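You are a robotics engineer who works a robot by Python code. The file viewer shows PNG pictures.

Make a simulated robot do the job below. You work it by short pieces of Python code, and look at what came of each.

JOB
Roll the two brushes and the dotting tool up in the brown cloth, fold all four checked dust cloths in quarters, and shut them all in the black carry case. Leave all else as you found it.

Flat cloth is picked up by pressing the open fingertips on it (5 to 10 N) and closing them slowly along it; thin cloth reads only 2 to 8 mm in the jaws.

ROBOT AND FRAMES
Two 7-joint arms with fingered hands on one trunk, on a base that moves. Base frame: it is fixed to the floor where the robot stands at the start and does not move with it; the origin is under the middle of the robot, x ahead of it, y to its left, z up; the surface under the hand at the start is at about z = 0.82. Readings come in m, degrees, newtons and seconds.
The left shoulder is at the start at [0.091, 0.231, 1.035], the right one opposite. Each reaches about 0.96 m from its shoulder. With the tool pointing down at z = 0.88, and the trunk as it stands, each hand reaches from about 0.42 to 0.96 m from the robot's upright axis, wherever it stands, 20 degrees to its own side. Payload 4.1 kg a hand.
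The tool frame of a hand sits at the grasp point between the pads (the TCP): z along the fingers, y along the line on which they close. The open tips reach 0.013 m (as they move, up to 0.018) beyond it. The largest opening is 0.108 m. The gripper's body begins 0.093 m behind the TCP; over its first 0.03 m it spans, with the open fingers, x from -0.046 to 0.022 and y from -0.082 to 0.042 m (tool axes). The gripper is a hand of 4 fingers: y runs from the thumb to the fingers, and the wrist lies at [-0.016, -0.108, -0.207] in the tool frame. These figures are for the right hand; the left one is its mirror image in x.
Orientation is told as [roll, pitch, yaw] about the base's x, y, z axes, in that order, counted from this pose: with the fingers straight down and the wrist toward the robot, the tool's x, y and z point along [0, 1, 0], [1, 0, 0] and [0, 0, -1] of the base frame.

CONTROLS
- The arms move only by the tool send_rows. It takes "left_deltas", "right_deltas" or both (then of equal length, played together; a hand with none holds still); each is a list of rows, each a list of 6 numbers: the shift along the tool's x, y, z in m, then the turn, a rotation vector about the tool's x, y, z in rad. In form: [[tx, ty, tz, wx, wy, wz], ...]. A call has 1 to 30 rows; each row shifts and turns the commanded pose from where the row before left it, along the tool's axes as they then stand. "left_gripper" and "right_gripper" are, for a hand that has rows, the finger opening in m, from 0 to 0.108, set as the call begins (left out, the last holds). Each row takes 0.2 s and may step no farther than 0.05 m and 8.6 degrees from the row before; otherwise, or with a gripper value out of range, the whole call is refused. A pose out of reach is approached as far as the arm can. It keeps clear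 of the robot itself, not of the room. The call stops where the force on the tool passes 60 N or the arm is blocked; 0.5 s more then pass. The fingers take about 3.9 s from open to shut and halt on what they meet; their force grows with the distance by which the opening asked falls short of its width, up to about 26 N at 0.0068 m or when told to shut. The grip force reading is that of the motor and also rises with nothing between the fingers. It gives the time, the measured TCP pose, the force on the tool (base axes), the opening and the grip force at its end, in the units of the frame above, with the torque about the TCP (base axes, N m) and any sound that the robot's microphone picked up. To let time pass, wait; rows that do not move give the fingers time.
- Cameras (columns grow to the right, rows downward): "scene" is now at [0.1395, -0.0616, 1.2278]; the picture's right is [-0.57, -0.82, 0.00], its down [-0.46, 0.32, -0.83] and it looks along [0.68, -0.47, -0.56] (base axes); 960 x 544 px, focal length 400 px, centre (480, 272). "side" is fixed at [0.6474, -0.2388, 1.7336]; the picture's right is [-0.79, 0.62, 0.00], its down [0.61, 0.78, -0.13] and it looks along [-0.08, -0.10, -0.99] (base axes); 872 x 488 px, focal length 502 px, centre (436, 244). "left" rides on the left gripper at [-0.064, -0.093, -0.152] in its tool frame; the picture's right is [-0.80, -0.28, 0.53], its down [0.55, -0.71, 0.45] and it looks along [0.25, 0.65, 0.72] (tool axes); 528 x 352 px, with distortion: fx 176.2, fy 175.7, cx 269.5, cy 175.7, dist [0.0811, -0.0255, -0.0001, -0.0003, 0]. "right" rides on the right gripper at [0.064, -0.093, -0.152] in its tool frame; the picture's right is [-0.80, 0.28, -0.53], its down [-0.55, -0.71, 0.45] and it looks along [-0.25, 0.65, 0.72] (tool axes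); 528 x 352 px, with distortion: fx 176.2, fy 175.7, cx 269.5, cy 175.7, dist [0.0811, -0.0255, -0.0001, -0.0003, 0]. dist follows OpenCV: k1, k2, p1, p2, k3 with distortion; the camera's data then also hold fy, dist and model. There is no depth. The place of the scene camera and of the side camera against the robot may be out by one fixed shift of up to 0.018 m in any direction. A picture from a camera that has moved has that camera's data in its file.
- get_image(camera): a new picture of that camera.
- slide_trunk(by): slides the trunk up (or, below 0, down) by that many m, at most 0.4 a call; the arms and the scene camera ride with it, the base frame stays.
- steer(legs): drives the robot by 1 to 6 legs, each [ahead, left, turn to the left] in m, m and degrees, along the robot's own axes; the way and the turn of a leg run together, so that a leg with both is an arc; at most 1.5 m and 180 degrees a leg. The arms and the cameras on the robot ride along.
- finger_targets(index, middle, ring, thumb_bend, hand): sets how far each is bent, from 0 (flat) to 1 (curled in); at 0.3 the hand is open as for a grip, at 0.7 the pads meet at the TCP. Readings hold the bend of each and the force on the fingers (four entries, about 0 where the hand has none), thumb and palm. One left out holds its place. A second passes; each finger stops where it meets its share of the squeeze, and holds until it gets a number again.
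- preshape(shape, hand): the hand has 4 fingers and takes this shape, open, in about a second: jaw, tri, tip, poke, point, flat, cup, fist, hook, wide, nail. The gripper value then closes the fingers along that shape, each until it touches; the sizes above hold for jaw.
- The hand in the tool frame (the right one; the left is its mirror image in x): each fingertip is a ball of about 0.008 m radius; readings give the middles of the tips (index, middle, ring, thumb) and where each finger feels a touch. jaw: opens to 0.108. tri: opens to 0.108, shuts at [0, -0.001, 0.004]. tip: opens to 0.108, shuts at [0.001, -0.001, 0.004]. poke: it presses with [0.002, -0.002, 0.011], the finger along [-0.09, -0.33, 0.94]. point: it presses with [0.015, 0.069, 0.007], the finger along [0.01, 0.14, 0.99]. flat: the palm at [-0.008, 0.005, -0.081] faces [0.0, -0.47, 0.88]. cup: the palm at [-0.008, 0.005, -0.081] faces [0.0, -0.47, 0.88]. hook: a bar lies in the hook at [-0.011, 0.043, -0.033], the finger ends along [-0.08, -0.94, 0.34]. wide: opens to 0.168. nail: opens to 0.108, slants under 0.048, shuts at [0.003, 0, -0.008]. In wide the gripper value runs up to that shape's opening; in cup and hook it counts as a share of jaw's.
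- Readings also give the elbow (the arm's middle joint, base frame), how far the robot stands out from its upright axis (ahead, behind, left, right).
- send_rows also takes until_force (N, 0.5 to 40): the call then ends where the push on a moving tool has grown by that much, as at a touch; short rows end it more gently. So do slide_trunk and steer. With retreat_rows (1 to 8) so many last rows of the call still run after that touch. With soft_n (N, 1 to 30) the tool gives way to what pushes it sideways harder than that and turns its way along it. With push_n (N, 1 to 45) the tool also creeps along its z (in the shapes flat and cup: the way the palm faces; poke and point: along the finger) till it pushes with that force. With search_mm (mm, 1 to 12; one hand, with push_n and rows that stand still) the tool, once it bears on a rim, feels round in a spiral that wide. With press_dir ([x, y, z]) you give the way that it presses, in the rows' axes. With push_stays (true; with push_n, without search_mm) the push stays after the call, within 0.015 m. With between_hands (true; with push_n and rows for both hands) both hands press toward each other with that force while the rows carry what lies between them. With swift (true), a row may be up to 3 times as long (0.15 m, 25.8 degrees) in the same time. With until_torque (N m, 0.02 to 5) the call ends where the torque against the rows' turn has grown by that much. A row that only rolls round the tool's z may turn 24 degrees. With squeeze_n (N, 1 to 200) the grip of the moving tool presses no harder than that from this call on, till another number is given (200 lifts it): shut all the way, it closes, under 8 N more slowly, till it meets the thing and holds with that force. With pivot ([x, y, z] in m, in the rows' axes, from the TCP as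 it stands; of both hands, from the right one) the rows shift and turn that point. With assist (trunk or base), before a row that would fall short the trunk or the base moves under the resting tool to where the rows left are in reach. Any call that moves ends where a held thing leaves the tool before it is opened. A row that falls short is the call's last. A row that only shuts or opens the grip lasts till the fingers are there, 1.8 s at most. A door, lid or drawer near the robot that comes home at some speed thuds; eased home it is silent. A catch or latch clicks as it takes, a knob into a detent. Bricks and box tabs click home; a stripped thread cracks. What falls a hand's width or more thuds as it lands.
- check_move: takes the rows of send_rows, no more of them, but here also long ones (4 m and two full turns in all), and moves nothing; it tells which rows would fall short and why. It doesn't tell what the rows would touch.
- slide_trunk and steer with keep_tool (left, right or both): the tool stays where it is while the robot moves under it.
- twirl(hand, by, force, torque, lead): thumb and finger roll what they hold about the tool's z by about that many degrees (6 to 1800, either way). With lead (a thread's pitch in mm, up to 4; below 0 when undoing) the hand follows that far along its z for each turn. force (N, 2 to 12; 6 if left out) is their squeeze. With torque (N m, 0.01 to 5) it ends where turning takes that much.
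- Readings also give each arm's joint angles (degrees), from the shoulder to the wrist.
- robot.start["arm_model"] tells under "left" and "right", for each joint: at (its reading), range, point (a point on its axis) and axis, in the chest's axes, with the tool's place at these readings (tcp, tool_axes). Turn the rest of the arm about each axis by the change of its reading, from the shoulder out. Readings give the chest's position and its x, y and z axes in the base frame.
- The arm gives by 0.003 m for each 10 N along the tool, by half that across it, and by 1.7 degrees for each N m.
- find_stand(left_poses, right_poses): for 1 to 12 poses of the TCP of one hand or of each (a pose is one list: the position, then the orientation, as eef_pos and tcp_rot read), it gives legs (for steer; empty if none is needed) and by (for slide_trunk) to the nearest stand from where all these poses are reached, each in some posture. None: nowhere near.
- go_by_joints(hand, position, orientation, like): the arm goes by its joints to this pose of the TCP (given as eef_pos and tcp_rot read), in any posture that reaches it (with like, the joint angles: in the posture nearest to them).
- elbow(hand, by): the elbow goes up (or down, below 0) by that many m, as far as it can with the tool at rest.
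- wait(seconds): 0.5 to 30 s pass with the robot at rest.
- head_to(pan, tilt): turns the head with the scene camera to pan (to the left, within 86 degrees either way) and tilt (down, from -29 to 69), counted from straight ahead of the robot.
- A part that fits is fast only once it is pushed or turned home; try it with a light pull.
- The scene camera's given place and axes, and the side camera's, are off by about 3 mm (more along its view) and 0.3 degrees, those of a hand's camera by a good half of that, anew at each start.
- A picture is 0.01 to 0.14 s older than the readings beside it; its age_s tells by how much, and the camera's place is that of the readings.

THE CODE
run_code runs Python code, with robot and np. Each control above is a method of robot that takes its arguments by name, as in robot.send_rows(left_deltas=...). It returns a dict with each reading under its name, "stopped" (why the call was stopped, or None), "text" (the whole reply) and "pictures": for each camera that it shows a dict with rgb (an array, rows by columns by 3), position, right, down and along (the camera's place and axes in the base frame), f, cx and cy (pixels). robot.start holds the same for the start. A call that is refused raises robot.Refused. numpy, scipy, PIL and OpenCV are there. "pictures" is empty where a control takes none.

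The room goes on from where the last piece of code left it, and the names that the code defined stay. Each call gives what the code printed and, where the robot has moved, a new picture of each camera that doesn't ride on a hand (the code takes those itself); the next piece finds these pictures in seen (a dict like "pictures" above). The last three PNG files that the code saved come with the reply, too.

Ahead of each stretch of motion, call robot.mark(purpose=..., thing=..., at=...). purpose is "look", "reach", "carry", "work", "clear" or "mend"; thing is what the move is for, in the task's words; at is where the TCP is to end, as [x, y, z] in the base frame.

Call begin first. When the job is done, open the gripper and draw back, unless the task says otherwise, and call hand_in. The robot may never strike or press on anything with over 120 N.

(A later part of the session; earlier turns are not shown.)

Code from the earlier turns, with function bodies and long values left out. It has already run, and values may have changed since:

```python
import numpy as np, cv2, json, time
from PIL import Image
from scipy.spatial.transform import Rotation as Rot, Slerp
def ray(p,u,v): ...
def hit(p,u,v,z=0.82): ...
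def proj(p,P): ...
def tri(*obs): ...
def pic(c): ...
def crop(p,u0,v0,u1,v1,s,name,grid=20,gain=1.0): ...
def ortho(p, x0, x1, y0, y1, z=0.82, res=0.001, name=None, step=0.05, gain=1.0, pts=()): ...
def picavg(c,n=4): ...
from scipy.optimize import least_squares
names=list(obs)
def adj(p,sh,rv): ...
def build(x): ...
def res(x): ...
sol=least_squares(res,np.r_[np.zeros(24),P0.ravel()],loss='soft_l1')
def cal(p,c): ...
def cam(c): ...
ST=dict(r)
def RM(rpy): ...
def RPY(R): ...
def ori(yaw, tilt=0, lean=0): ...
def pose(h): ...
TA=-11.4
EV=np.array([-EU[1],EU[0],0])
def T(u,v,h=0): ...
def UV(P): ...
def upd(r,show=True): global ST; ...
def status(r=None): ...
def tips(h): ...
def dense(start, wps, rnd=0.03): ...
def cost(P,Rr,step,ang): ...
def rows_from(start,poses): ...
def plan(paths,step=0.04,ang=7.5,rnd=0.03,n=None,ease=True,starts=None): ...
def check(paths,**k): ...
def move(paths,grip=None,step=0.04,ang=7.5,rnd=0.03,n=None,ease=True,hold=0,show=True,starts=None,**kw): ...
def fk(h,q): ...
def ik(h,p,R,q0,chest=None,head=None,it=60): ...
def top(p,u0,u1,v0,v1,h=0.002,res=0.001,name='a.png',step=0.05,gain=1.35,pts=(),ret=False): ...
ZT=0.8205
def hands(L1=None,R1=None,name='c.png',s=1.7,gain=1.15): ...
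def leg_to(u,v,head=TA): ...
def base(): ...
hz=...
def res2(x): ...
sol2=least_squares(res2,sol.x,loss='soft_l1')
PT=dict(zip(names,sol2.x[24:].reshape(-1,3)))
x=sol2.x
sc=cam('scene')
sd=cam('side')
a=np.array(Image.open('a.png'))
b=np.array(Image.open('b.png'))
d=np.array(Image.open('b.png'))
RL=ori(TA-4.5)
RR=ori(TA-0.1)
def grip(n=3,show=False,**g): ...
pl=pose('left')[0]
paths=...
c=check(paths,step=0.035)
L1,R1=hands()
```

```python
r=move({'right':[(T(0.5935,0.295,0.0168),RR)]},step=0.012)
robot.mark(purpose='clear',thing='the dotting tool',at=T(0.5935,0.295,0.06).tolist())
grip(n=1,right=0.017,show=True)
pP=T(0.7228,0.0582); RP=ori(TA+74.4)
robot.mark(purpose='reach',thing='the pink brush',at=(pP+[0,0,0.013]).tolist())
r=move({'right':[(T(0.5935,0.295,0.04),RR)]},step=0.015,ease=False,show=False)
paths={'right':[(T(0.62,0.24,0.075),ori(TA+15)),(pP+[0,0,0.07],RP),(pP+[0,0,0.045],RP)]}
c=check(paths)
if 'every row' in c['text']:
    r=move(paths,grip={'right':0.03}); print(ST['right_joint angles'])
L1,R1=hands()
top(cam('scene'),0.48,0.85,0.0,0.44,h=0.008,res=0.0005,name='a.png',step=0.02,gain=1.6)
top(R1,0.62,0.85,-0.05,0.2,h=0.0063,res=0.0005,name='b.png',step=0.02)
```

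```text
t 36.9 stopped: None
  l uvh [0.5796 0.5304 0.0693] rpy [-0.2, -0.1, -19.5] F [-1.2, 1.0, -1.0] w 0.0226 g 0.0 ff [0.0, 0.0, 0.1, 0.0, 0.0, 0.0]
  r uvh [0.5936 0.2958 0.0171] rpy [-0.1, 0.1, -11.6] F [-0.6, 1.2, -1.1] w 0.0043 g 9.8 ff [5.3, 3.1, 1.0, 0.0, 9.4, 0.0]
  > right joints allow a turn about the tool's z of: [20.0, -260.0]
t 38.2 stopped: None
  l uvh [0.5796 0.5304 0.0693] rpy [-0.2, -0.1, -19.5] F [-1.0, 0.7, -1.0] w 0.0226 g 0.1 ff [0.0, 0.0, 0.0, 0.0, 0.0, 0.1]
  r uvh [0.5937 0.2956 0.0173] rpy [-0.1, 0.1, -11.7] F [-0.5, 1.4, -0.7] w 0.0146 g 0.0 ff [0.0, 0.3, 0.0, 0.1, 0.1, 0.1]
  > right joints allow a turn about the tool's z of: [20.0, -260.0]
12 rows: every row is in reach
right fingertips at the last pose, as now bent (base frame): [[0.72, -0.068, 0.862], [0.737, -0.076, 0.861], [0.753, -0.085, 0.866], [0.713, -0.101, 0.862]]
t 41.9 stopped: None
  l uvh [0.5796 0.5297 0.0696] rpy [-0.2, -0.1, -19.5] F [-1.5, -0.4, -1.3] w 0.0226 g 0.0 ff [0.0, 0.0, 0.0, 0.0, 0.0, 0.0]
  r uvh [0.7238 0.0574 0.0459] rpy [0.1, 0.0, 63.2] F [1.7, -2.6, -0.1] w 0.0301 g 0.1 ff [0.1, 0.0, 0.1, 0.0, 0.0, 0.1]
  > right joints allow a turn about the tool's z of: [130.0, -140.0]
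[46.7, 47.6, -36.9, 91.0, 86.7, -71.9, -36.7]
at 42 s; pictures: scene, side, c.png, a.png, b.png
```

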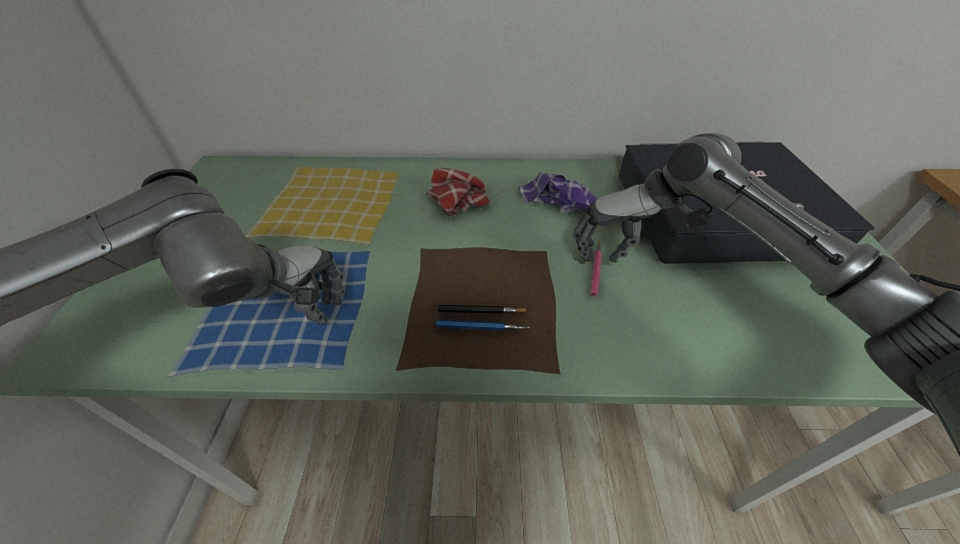

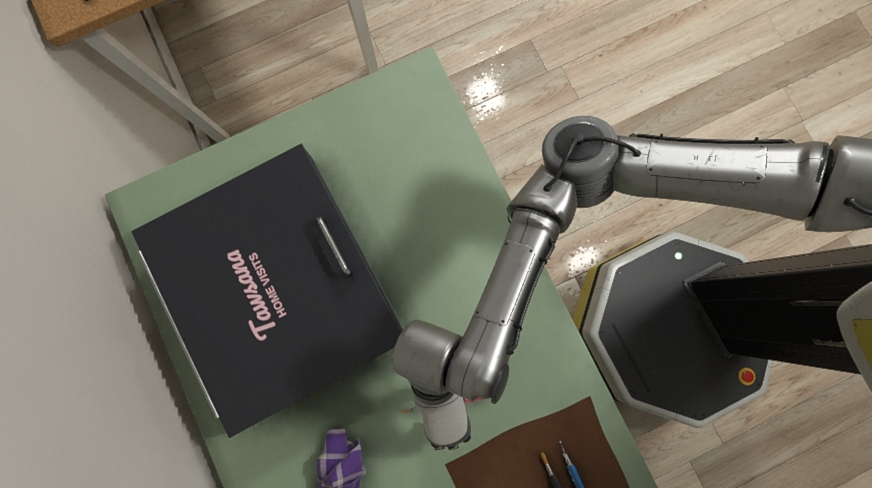

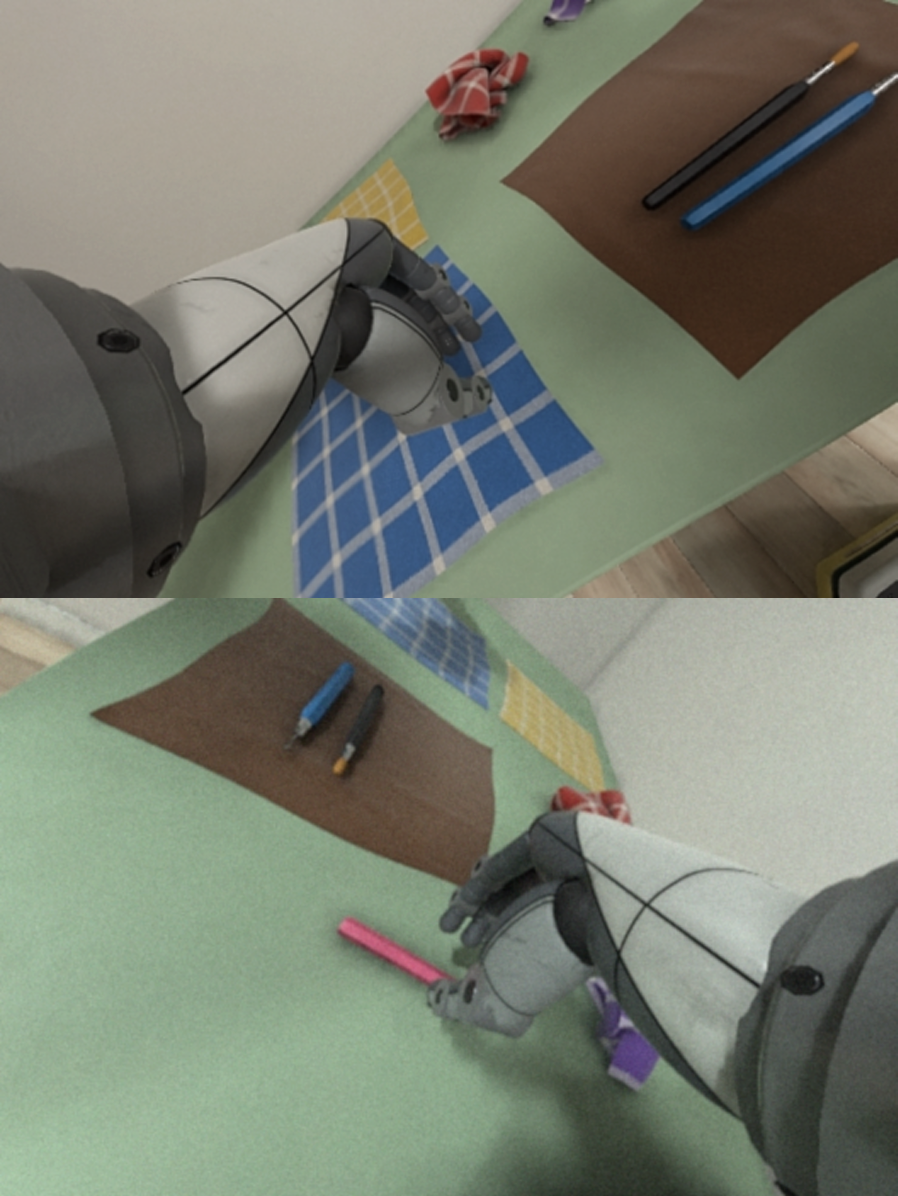

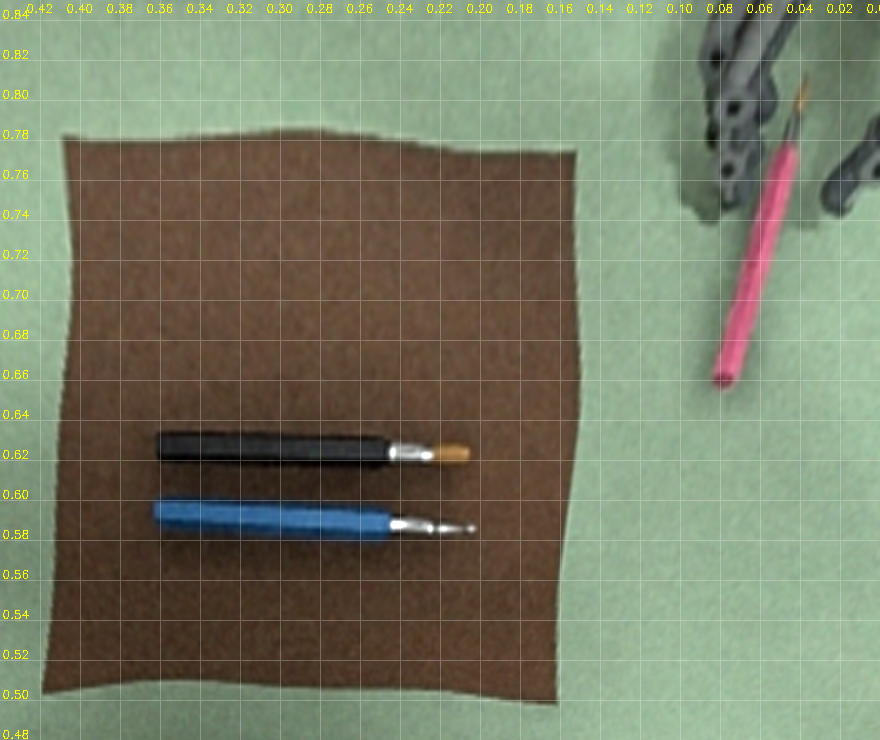

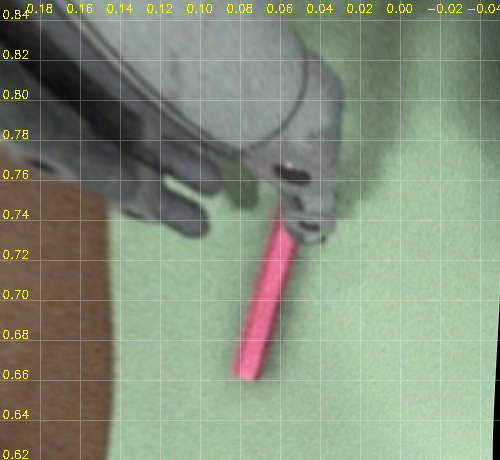

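```python
r=move({'right':[(T(0.7228,0.0595,0.0128),RP)]},step=0.012,hold=1)
robot.mark(purpose='carry',thing='the pink brush',at=T(0.610,0.296,0.028).tolist())
grip(n=4,right=0,squeeze_n=10,show=True); print(ST['right_fingertips'])
t=np.array(ST['right_fingertips'])
if t[0,1]-t[3,1]>0.021:
    RR=ori(TA-0.6)
    r=move({'right':[(T(0.7228,0.0595,0.03),RP)]},step=0.008,ease=False,show=False)
    r=move({'right':[(T(0.71,0.085,0.07),ori(TA+65)),(T(0.612,0.29,0.065),RR),(T(0.610,0.296,0.04),RR)]},step=0.035)
L1,R1=hands()
top(L1,0.5,0.7,0.14,0.44,h=0.034,res=0.0005,name='a.png',step=0.02)
top(cam('side'),0.5,0.7,0.14,0.44,h=0.034,res=0.0005,name='b.png',step=0.02)
```

```text
t 43.0 stopped: None
  l uvh [0.5796 0.5297 0.0695] rpy [-0.2, -0.1, -19.5] F [-1.6, -0.4, -1.1] w 0.0226 g 0.1 ff [0.1, 0.0, 0.1, 0.0, 0.0, 0.0]
  r uvh [0.723  0.0597 0.013 ] rpy [0.1, 0.0, 63.1] F [3.7, -1.0, -0.4] w 0.0301 g 0.0 ff [0.1, 0.1, 0.0, 0.0, 0.0, 0.0]
  > right joints allow a turn about the tool's z of: [240.0, -140.0]
t 45.3 stopped: None
  l uvh [0.5796 0.5299 0.0695] rpy [-0.2, -0.1, -19.5] F [-1.7, -0.4, -0.8] w 0.0226 g 0.1 ff [0.0, 0.1, 0.0, 0.0, 0.0, 0.1]
  r uvh [0.7231 0.06   0.0134] rpy [0.0, 0.0, 63.2] F [3.2, -1.4, 1.5] w 0.005 g 9.8 ff [5.2, 3.4, 2.6, 0.0, 10.8, 0.0]
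  > right joints allow a turn about the tool's z of: [240.0, -140.0]
[[0.009, 0.0103, 0.0046], [-0.0089, 0.0104, 0.0051], [-0.0279, 0.0068, 0.0005], [-0.0011, -0.0142, 0.0044]]
t 49.5 stopped: None
  l uvh [0.5797 0.53   0.0694] rpy [-0.2, -0.1, -19.5] F [-1.2, -0.1, -1.2] w 0.0226 g 0.1 ff [0.1, 0.0, 0.1, 0.0, 0.1, 0.0]
  r uvh [0.6092 0.2964 0.0406] rpy [0.3, -0.4, -11.9] F [0.3, 2.0, -0.6] w 0.0062 g 10.0 ff [4.6, 3.3, 1.3, 0.0, 9.5, 0.0]
  > right joints allow a turn about the tool's z of: [20.0, -260.0]
at 49 s; pictures: scene, side, c.png, a.png, b.png
```

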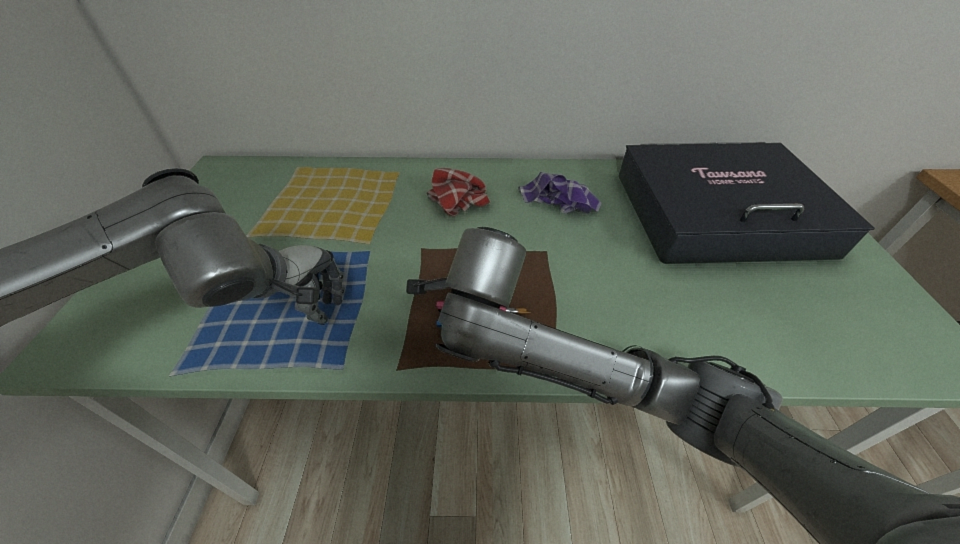

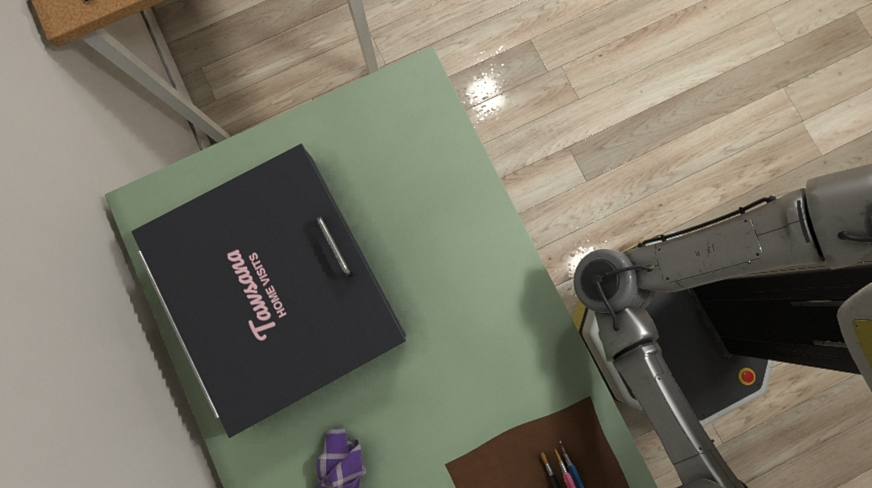

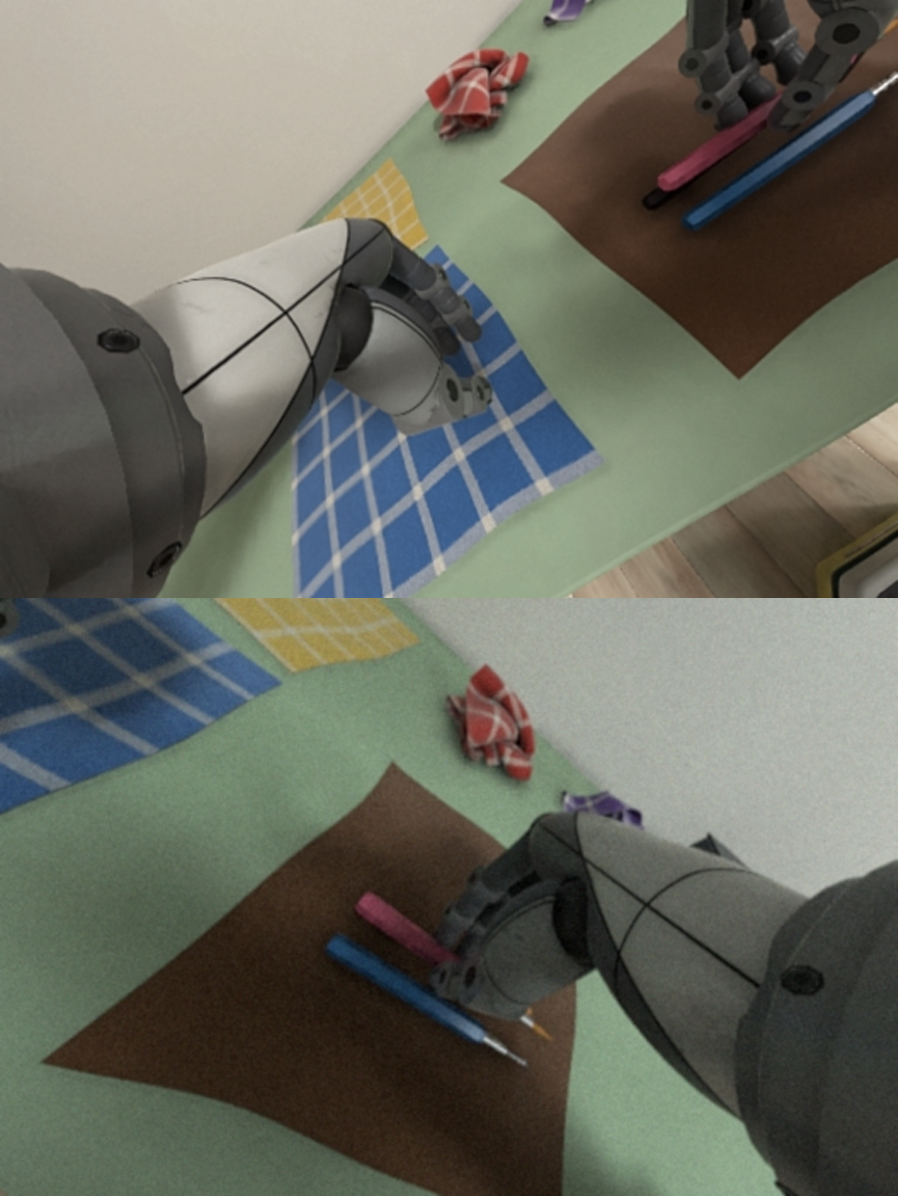

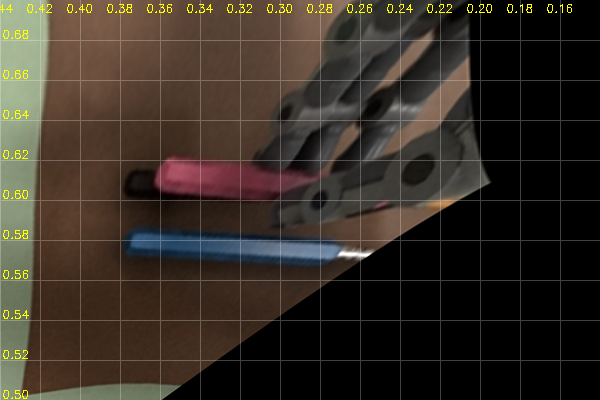

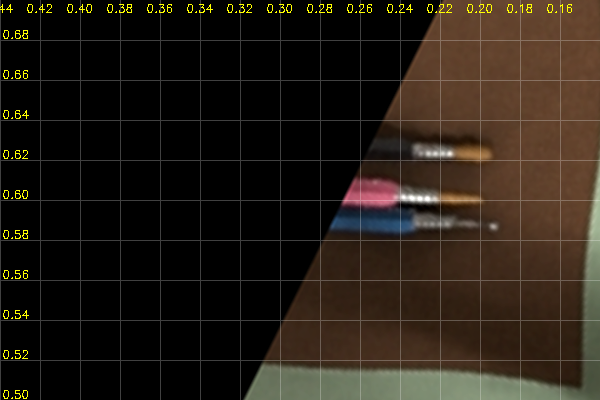

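```python
RR=ori(TA+1.2)
r=move({'right':[(T(0.610,0.297,0.0272),RR)]},step=0.008,show=False)
robot.mark(purpose='clear',thing='the pink brush',at=T(0.61,0.297,0.06).tolist())
grip(n=1,right=0.017,show=True)
robot.mark(purpose='reach',thing='the near edge of the brown cloth',at=T(0.542,0.2,0.015).tolist())
RR=ori(TA-1.8+5); RL=ori(TA-1.8-5)
paths={'right':[(T(0.608,0.295,0.06),ori(TA+1.2)),(T(0.545,0.197,0.055),RR),(T(0.5415,0.195,0.035),RR)],
       'left':[(T(0.578,0.525,0.069),ori(TA-8)),(T(0.55,0.40,0.055),RL),(T(0.5445,0.386,0.035),RL)]}
c=check(paths,step=0.03)
if 'every row' in c['text']:
    r=move(paths,step=0.03,grip={'left':0.036,'right':0.036}); print(ST['left_joint angles'],ST['right_joint angles']); print(tips('left'),tips('right'))
L1,R1=hands()
top(L1,0.48,0.7,0.14,0.44,h=0.003,res=0.0005,name='a.png',step=0.02)
top(R1,0.48,0.7,0.14,0.44,h=0.003,res=0.0005,name='b.png',step=0.02)
```

```text
t 51.7 stopped: None
  l uvh [0.5797 0.5304 0.0693] rpy [-0.2, -0.1, -19.5] F [-1.1, 0.0, -1.1] w 0.0226 g 0.0 ff [0.1, 0.0, 0.0, 0.1, 0.0, 0.0]
  r uvh [0.6099 0.2971 0.0271] rpy [-0.4, 0.3, -10.1] F [-0.8, 1.8, 0.4] w 0.0155 g 0.1 ff [0.0, 0.0, 0.0, 0.0, 0.1, 0.0]
  > right joints allow a turn about the tool's z of: [20.0, -260.0]
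7 rows: every row is in reach
left fingertips at the last pose, as now bent (base frame): [[0.626, 0.256, 0.852], [0.632, 0.274, 0.851], [0.637, 0.291, 0.856], [0.592, 0.278, 0.853]]
right fingertips at the last pose, as now bent (base frame): [[0.586, 0.091, 0.851], [0.584, 0.072, 0.851], [0.583, 0.055, 0.855], [0.552, 0.086, 0.851]]
t 53.5 stopped: None
  l uvh [0.5449 0.3855 0.0347] rpy [0.1, 0.1, -18.3] F [-0.5, -0.1, 1.0] w 0.035 g 0.0 ff [0.0, 0.0, 0.1, 0.0, 0.0, 0.0]
  r uvh [0.5414 0.1948 0.034 ] rpy [0.1, 0.0, -8.4] F [-0.3, 1.9, -1.5] w 0.0372 g 0.0 ff [0.1, 0.1, 0.0, 0.1, 0.1, 0.1]
  > left joints allow a turn about the tool's z of: [50.0, -300.0]
  > right joints allow a turn about the tool's z of: [10.0, -280.0]
[44.8, 46.2, -49.0, 126.8, -146.7, 91.2, -114.8] [29.8, 29.7, -55.1, 133.7, 8.5, -105.2, 67.6]
[[0.57   0.3738 0.0303]
 [0.5722 0.3923 0.0297]
 [0.574  0.4105 0.0344]
 [0.5192 0.3908 0.0321]] [[0.5676 0.2042 0.0303]
 [0.5682 0.1865 0.0308]
 [0.5686 0.1688 0.0345]
 [0.5145 0.1908 0.031 ]]
at 54 s; pictures: scene, side, c.png, a.png, b.png
```

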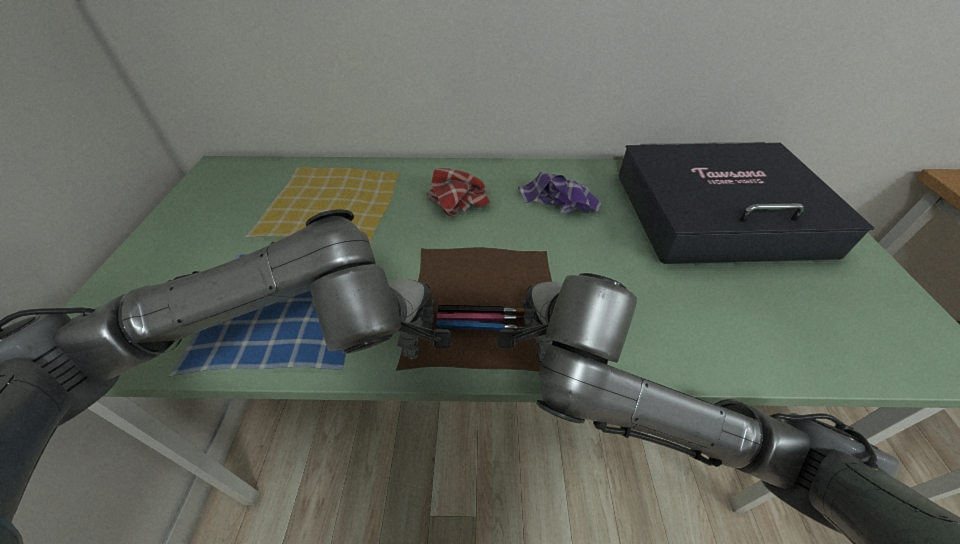

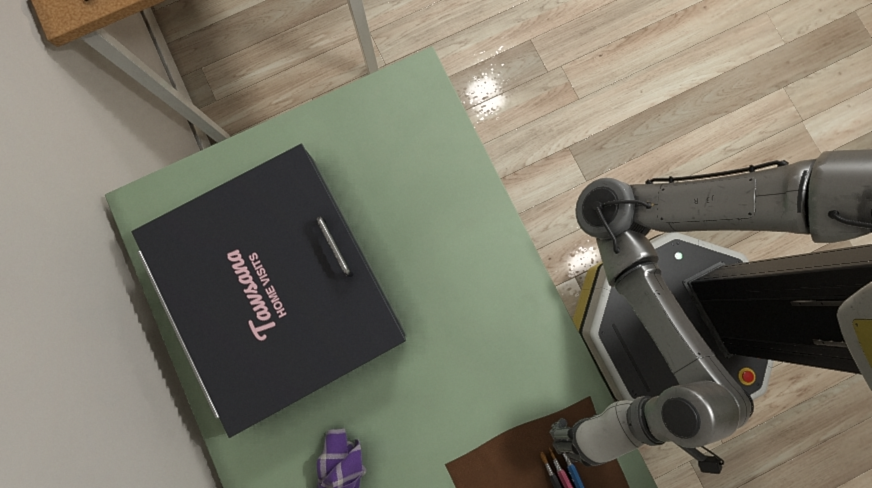

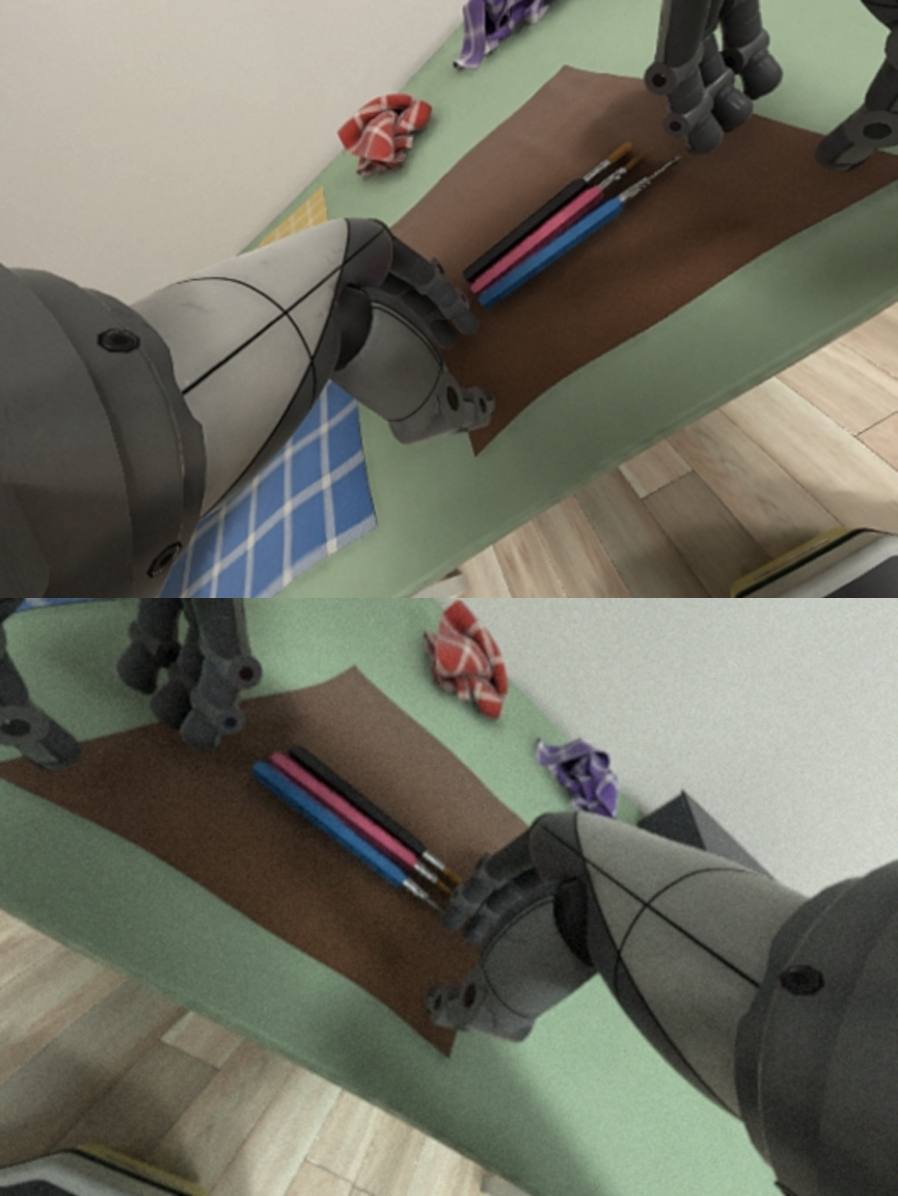

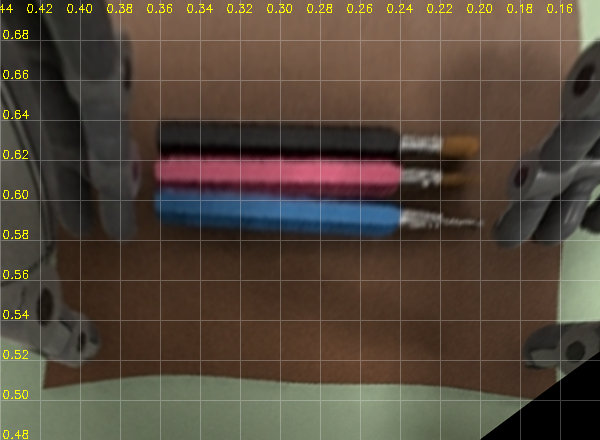

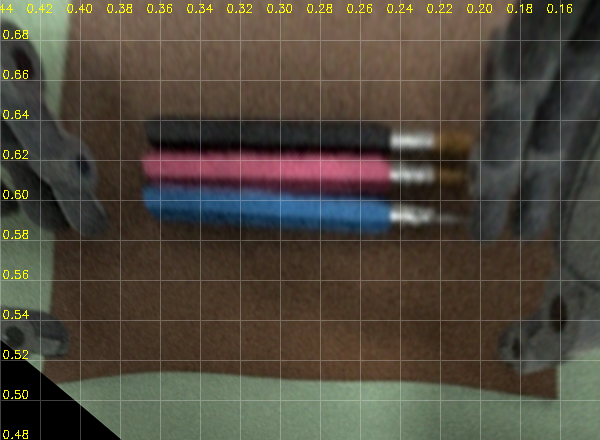

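```python
r=move({'right':[(T(0.540,0.195,0.0155),RR)],'left':[(T(0.5435,0.386,0.0155),RL)]},step=0.01)
Z=[0.]*6
robot.mark(purpose='work',thing='the brown cloth',at=T(0.54,0.195,0.013).tolist())
r=upd(robot.send_rows(left_deltas=[Z]*3,right_deltas=[Z]*3,push_n=7))
r=upd(robot.send_rows(left_deltas=[Z]*8,right_deltas=[Z]*8,push_n=7,left_gripper=0,right_gripper=0,squeeze_n=20))
print(ST['left_fingertips'],ST['right_fingertips'])
L1,R1=hands(s=2)
```

```text
t 54.5 stopped: None
  l uvh [0.544  0.3863 0.0154] rpy [0.1, -0.2, -18.0] F [-1.5, -0.4, 0.8] w 0.035 g 0.1 ff [0.0, 0.0, 0.0, 0.0, 0.1, 0.0]
  r uvh [0.5399 0.194  0.0159] rpy [0.1, 0.0, -7.9] F [-0.5, 1.7, -0.2] w 0.0372 g 0.1 ff [0.0, 0.0, 0.0, 0.0, 0.0, 0.0]
  > left joints allow a turn about the tool's z of: [50.0, -30.0]
  > right joints allow a turn about the tool's z of: [20.0, -280.0]
t 55.6 stopped: None
  l uvh [0.5435 0.3857 0.0127] rpy [0.1, -0.4, -18.1] F [-0.4, -0.6, 4.7] w 0.0357 g 0.0 ff [0.0, 0.0, 0.0, 0.0, 0.1, 0.0]
  r uvh [0.5405 0.1946 0.0125] rpy [0.1, -0.1, -7.9] F [-2.1, 0.1, 10.3] w 0.0375 g 3.8 ff [0.1, 0.0, 0.0, 0.0, 1.1, 0.0]
  > left joints allow a turn about the tool's z of: [50.0, -30.0]
  > right joints allow a turn about the tool's z of: [20.0, -280.0]
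t 59.5 stopped: None
  l uvh [0.543  0.3853 0.0128] rpy [0.1, -0.2, -18.1] F [-1.0, -1.4, 6.4] w 0.0 g 20.2 ff [0.1, 0.0, 0.1, 0.0, 1.7, 0.1]
  r uvh [0.5401 0.1947 0.0125] rpy [0.3, -0.4, -7.9] F [-0.9, 1.6, 8.5] w 0.0047 g 19.9 ff [3.4, 0.1, 0.0, 0.1, 0.0, 0.0]
  > left joints allow a turn about the tool's z of: [50.0, -30.0]
  > right joints allow a turn about the tool's z of: [20.0, -280.0]
[[-0.008, 0.0028, 0.0047], [0.0097, 0.0003, 0.0036], [0.0282, -0.0004, 0.0011], [-0.0006, -0.01, 0.0043]] [[0.0073, 0.0109, 0.0042], [-0.0099, 0.0067, 0.003], [-0.0271, 0.0048, 0.0001], [0.0016, -0.0026, -0.0004]]
at 60 s; pictures: scene, side, c.png
```

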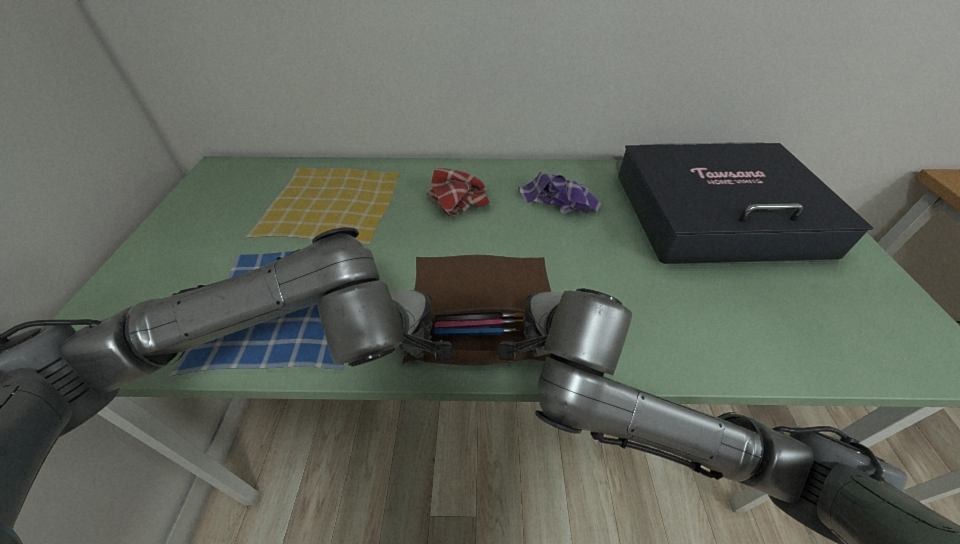

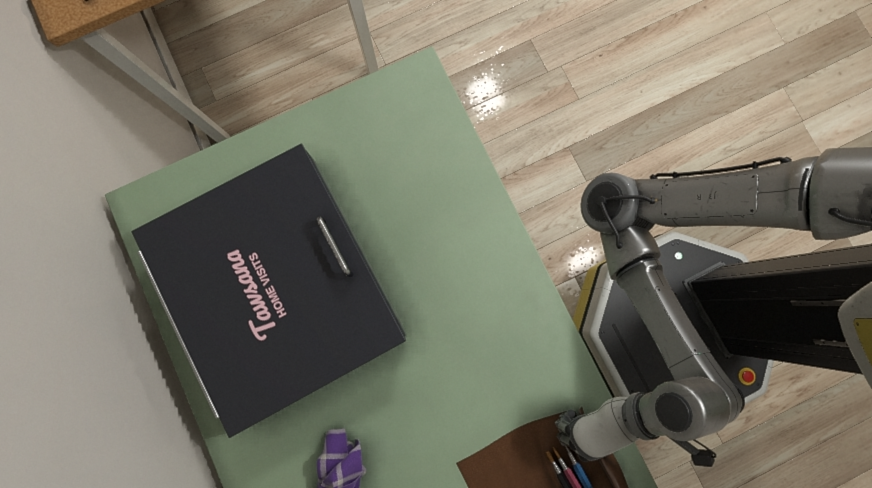

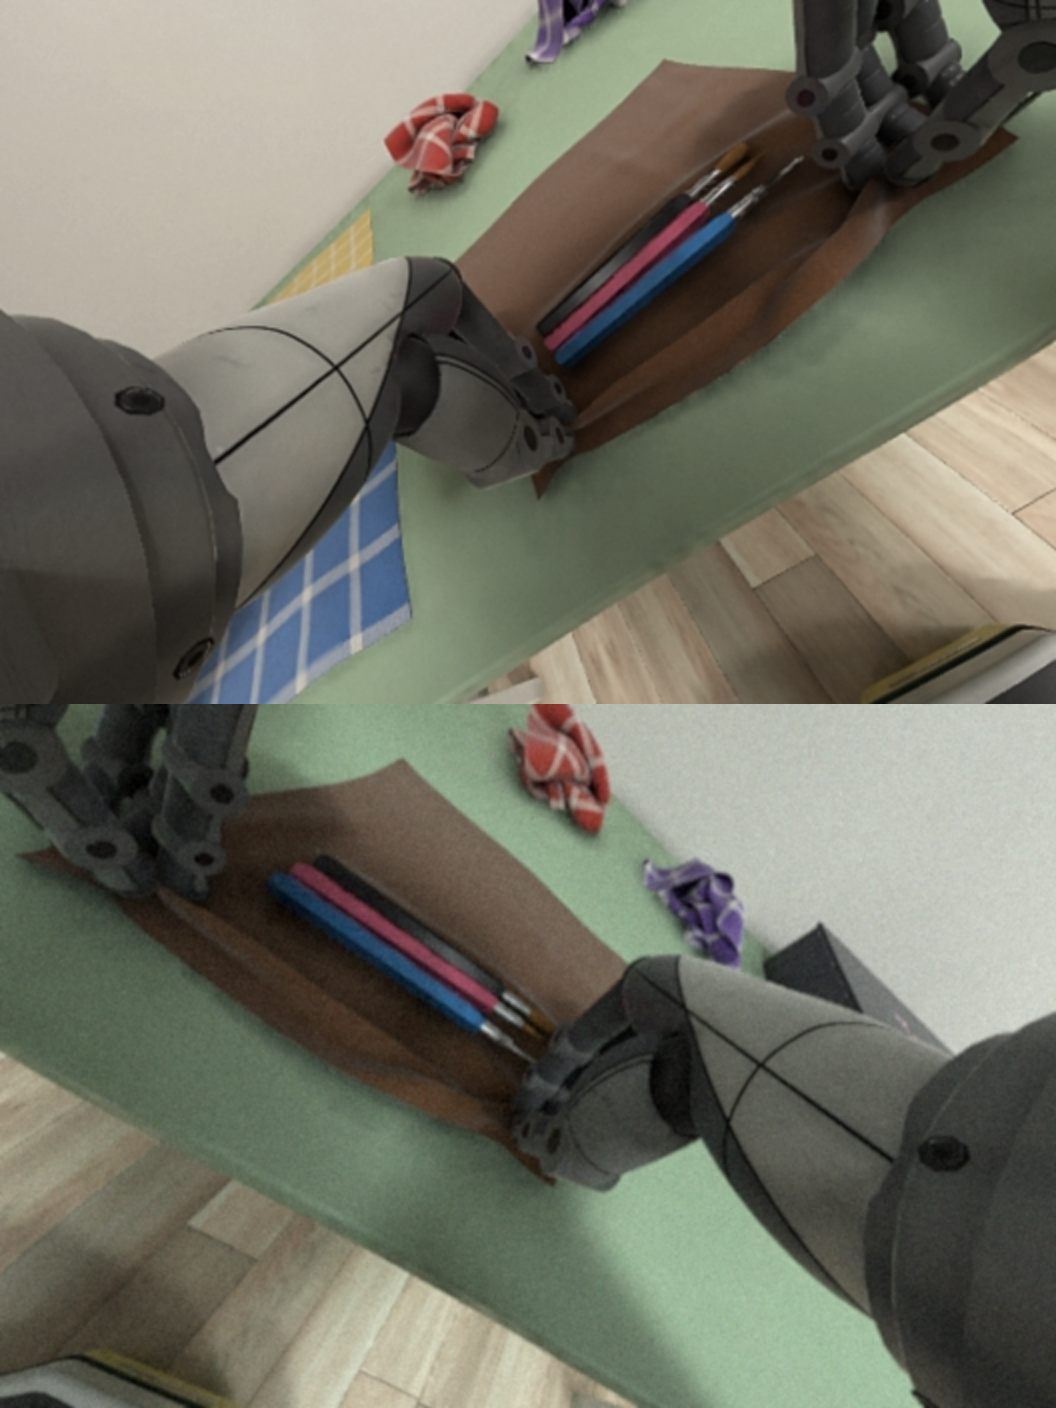

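```python
def oriT(yaw,tilt):  # tilt about the table's long axis, after the yaw
    return Rot.from_rotvec(np.radians(tilt)*EV).as_matrix()@ori(yaw)
yR=TA+3.2; yL=TA-6.8
robot.mark(purpose='work',thing='the brown cloth',at=T(0.61,0.195,0.035).tolist())
r=move({'right':[(T(0.543,0.195,0.035),oriT(yR,4)),(T(0.565,0.195,0.052),oriT(yR,15))],'left':[(T(0.546,0.386,0.035),oriT(yL,4)),(T(0.568,0.386,0.052),oriT(yL,15))]},step=0.009,ang=4)
print(ST['left_fingertips'],ST['right_fingertips'])
L1,R1=hands(s=2)
```

```text
t 61.6 stopped: None
  l uvh [0.5683 0.3872 0.0494] rpy [-1.8, 14.8, -18.3] F [-1.8, 0.1, 0.3] w 0.0 g 20.0 ff [0.1, 0.0, 0.0, 0.0, 0.0, 0.0]
  r uvh [0.5655 0.1946 0.048 ] rpy [0.6, 15.3, -8.3] F [-0.8, 1.8, -1.4] w 0.0043 g 19.9 ff [0.0, 0.0, 0.0, 0.1, 0.1, 0.0]
  > left joints allow a turn about the tool's z of: [40.0, -310.0]
  > right joints allow a turn about the tool's z of: [70.0, -250.0]
[[-0.008, 0.0028, 0.0047], [0.0097, 0.0003, 0.0036], [0.0282, -0.0004, 0.0011], [-0.0006, -0.01, 0.0043]] [[0.0073, 0.0109, 0.0042], [-0.0099, 0.0067, 0.003], [-0.0263, 0.0043, 0.0006], [0.0016, -0.0026, -0.0004]]
at 62 s; pictures: scene, side, c.png
```

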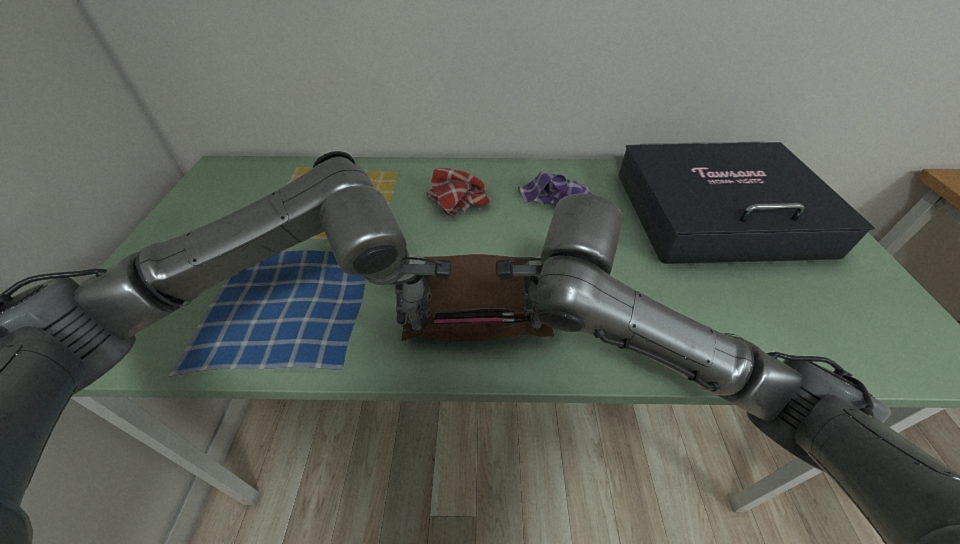

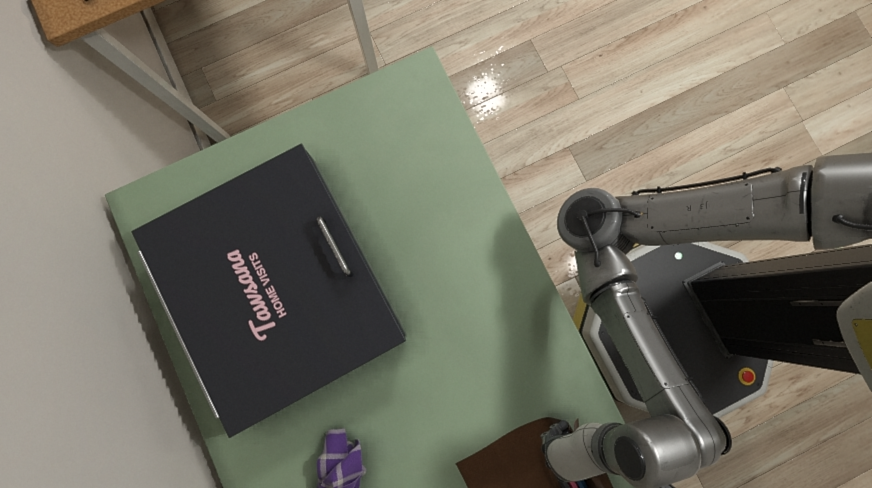

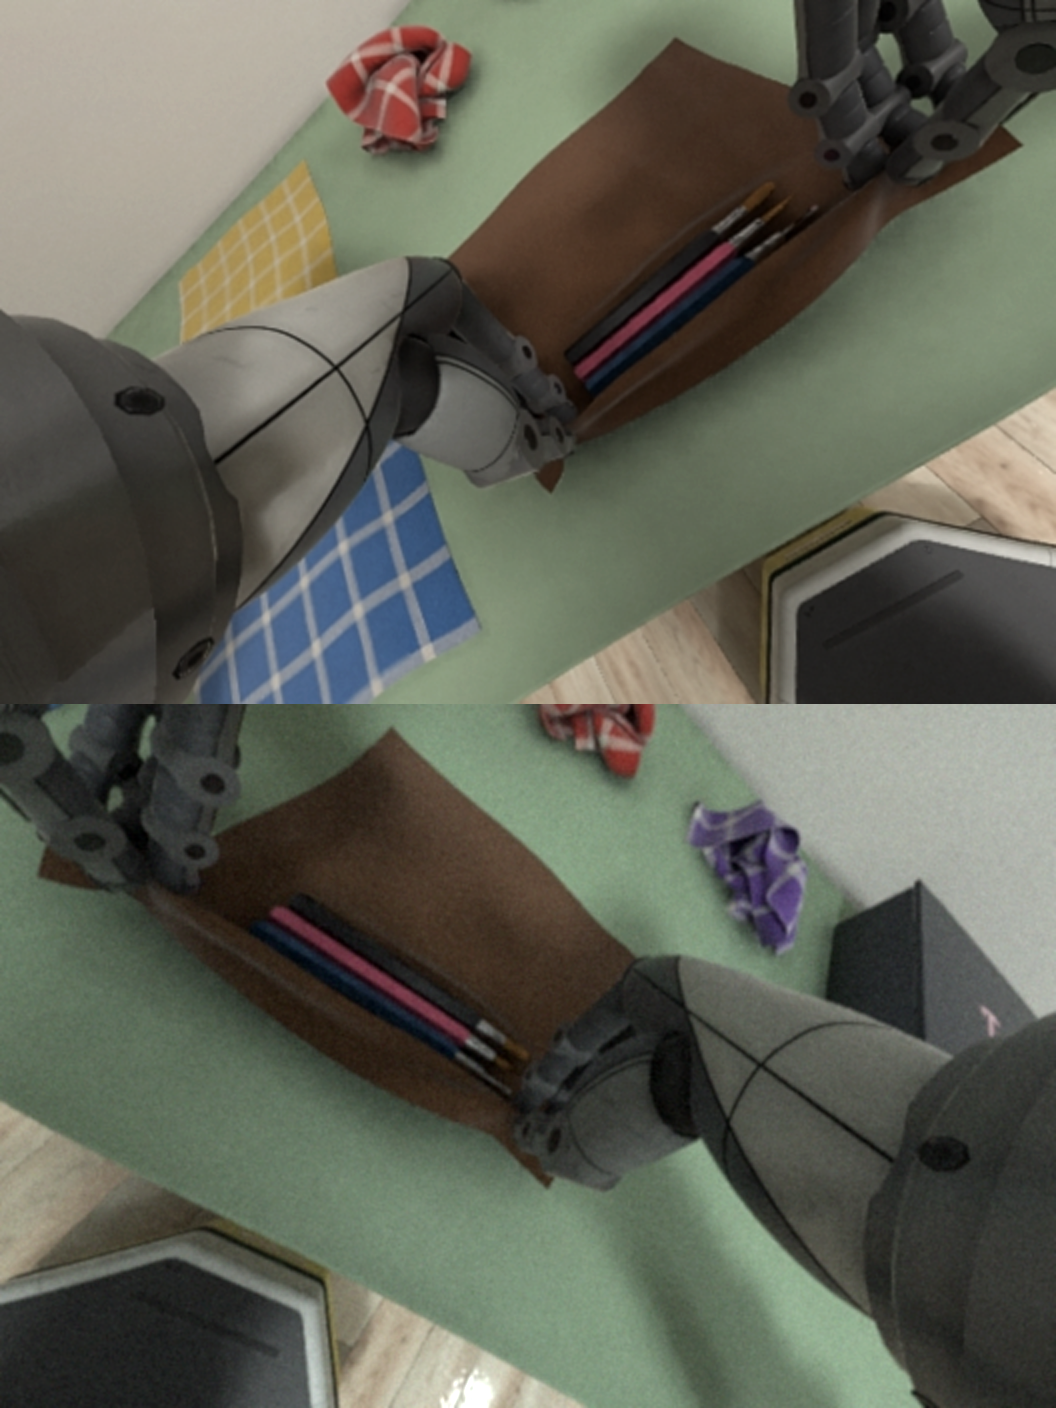

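```python
r=move({'right':[(T(0.595,0.195,0.052),oriT(yR,28)),(T(0.622,0.195,0.043),oriT(yR,40))],'left':[(T(0.598,0.386,0.052),oriT(yL,28)),(T(0.625,0.386,0.043),oriT(yL,40))]},step=0.009,ang=4)
L1,R1=hands(s=2)
sc=cam('scene'); crop(sc,380,230,600,380,5,'a.png',gain=2)
```

```text
t 67.3 stopped: None
  l uvh [0.6251 0.3854 0.043 ] rpy [-5.9, 39.8, -20.4] F [-0.7, -0.1, 1.4] w 0.0 g 20.3 ff [0.0, 0.0, 0.0, 0.0, 0.0, 0.0]
  r uvh [0.6221 0.1953 0.0429] rpy [2.5, 39.8, -7.4] F [-0.2, 4.2, -2.6] w 0.0043 g 20.1 ff [0.0, 0.0, 0.0, 0.0, 0.1, 0.0]
  > left joints allow a turn about the tool's z of: [20.0, -100.0]
  > right joints allow a turn about the tool's z of: [50.0, -120.0]
at 68 s; pictures: scene, side, c.png, a.png
```

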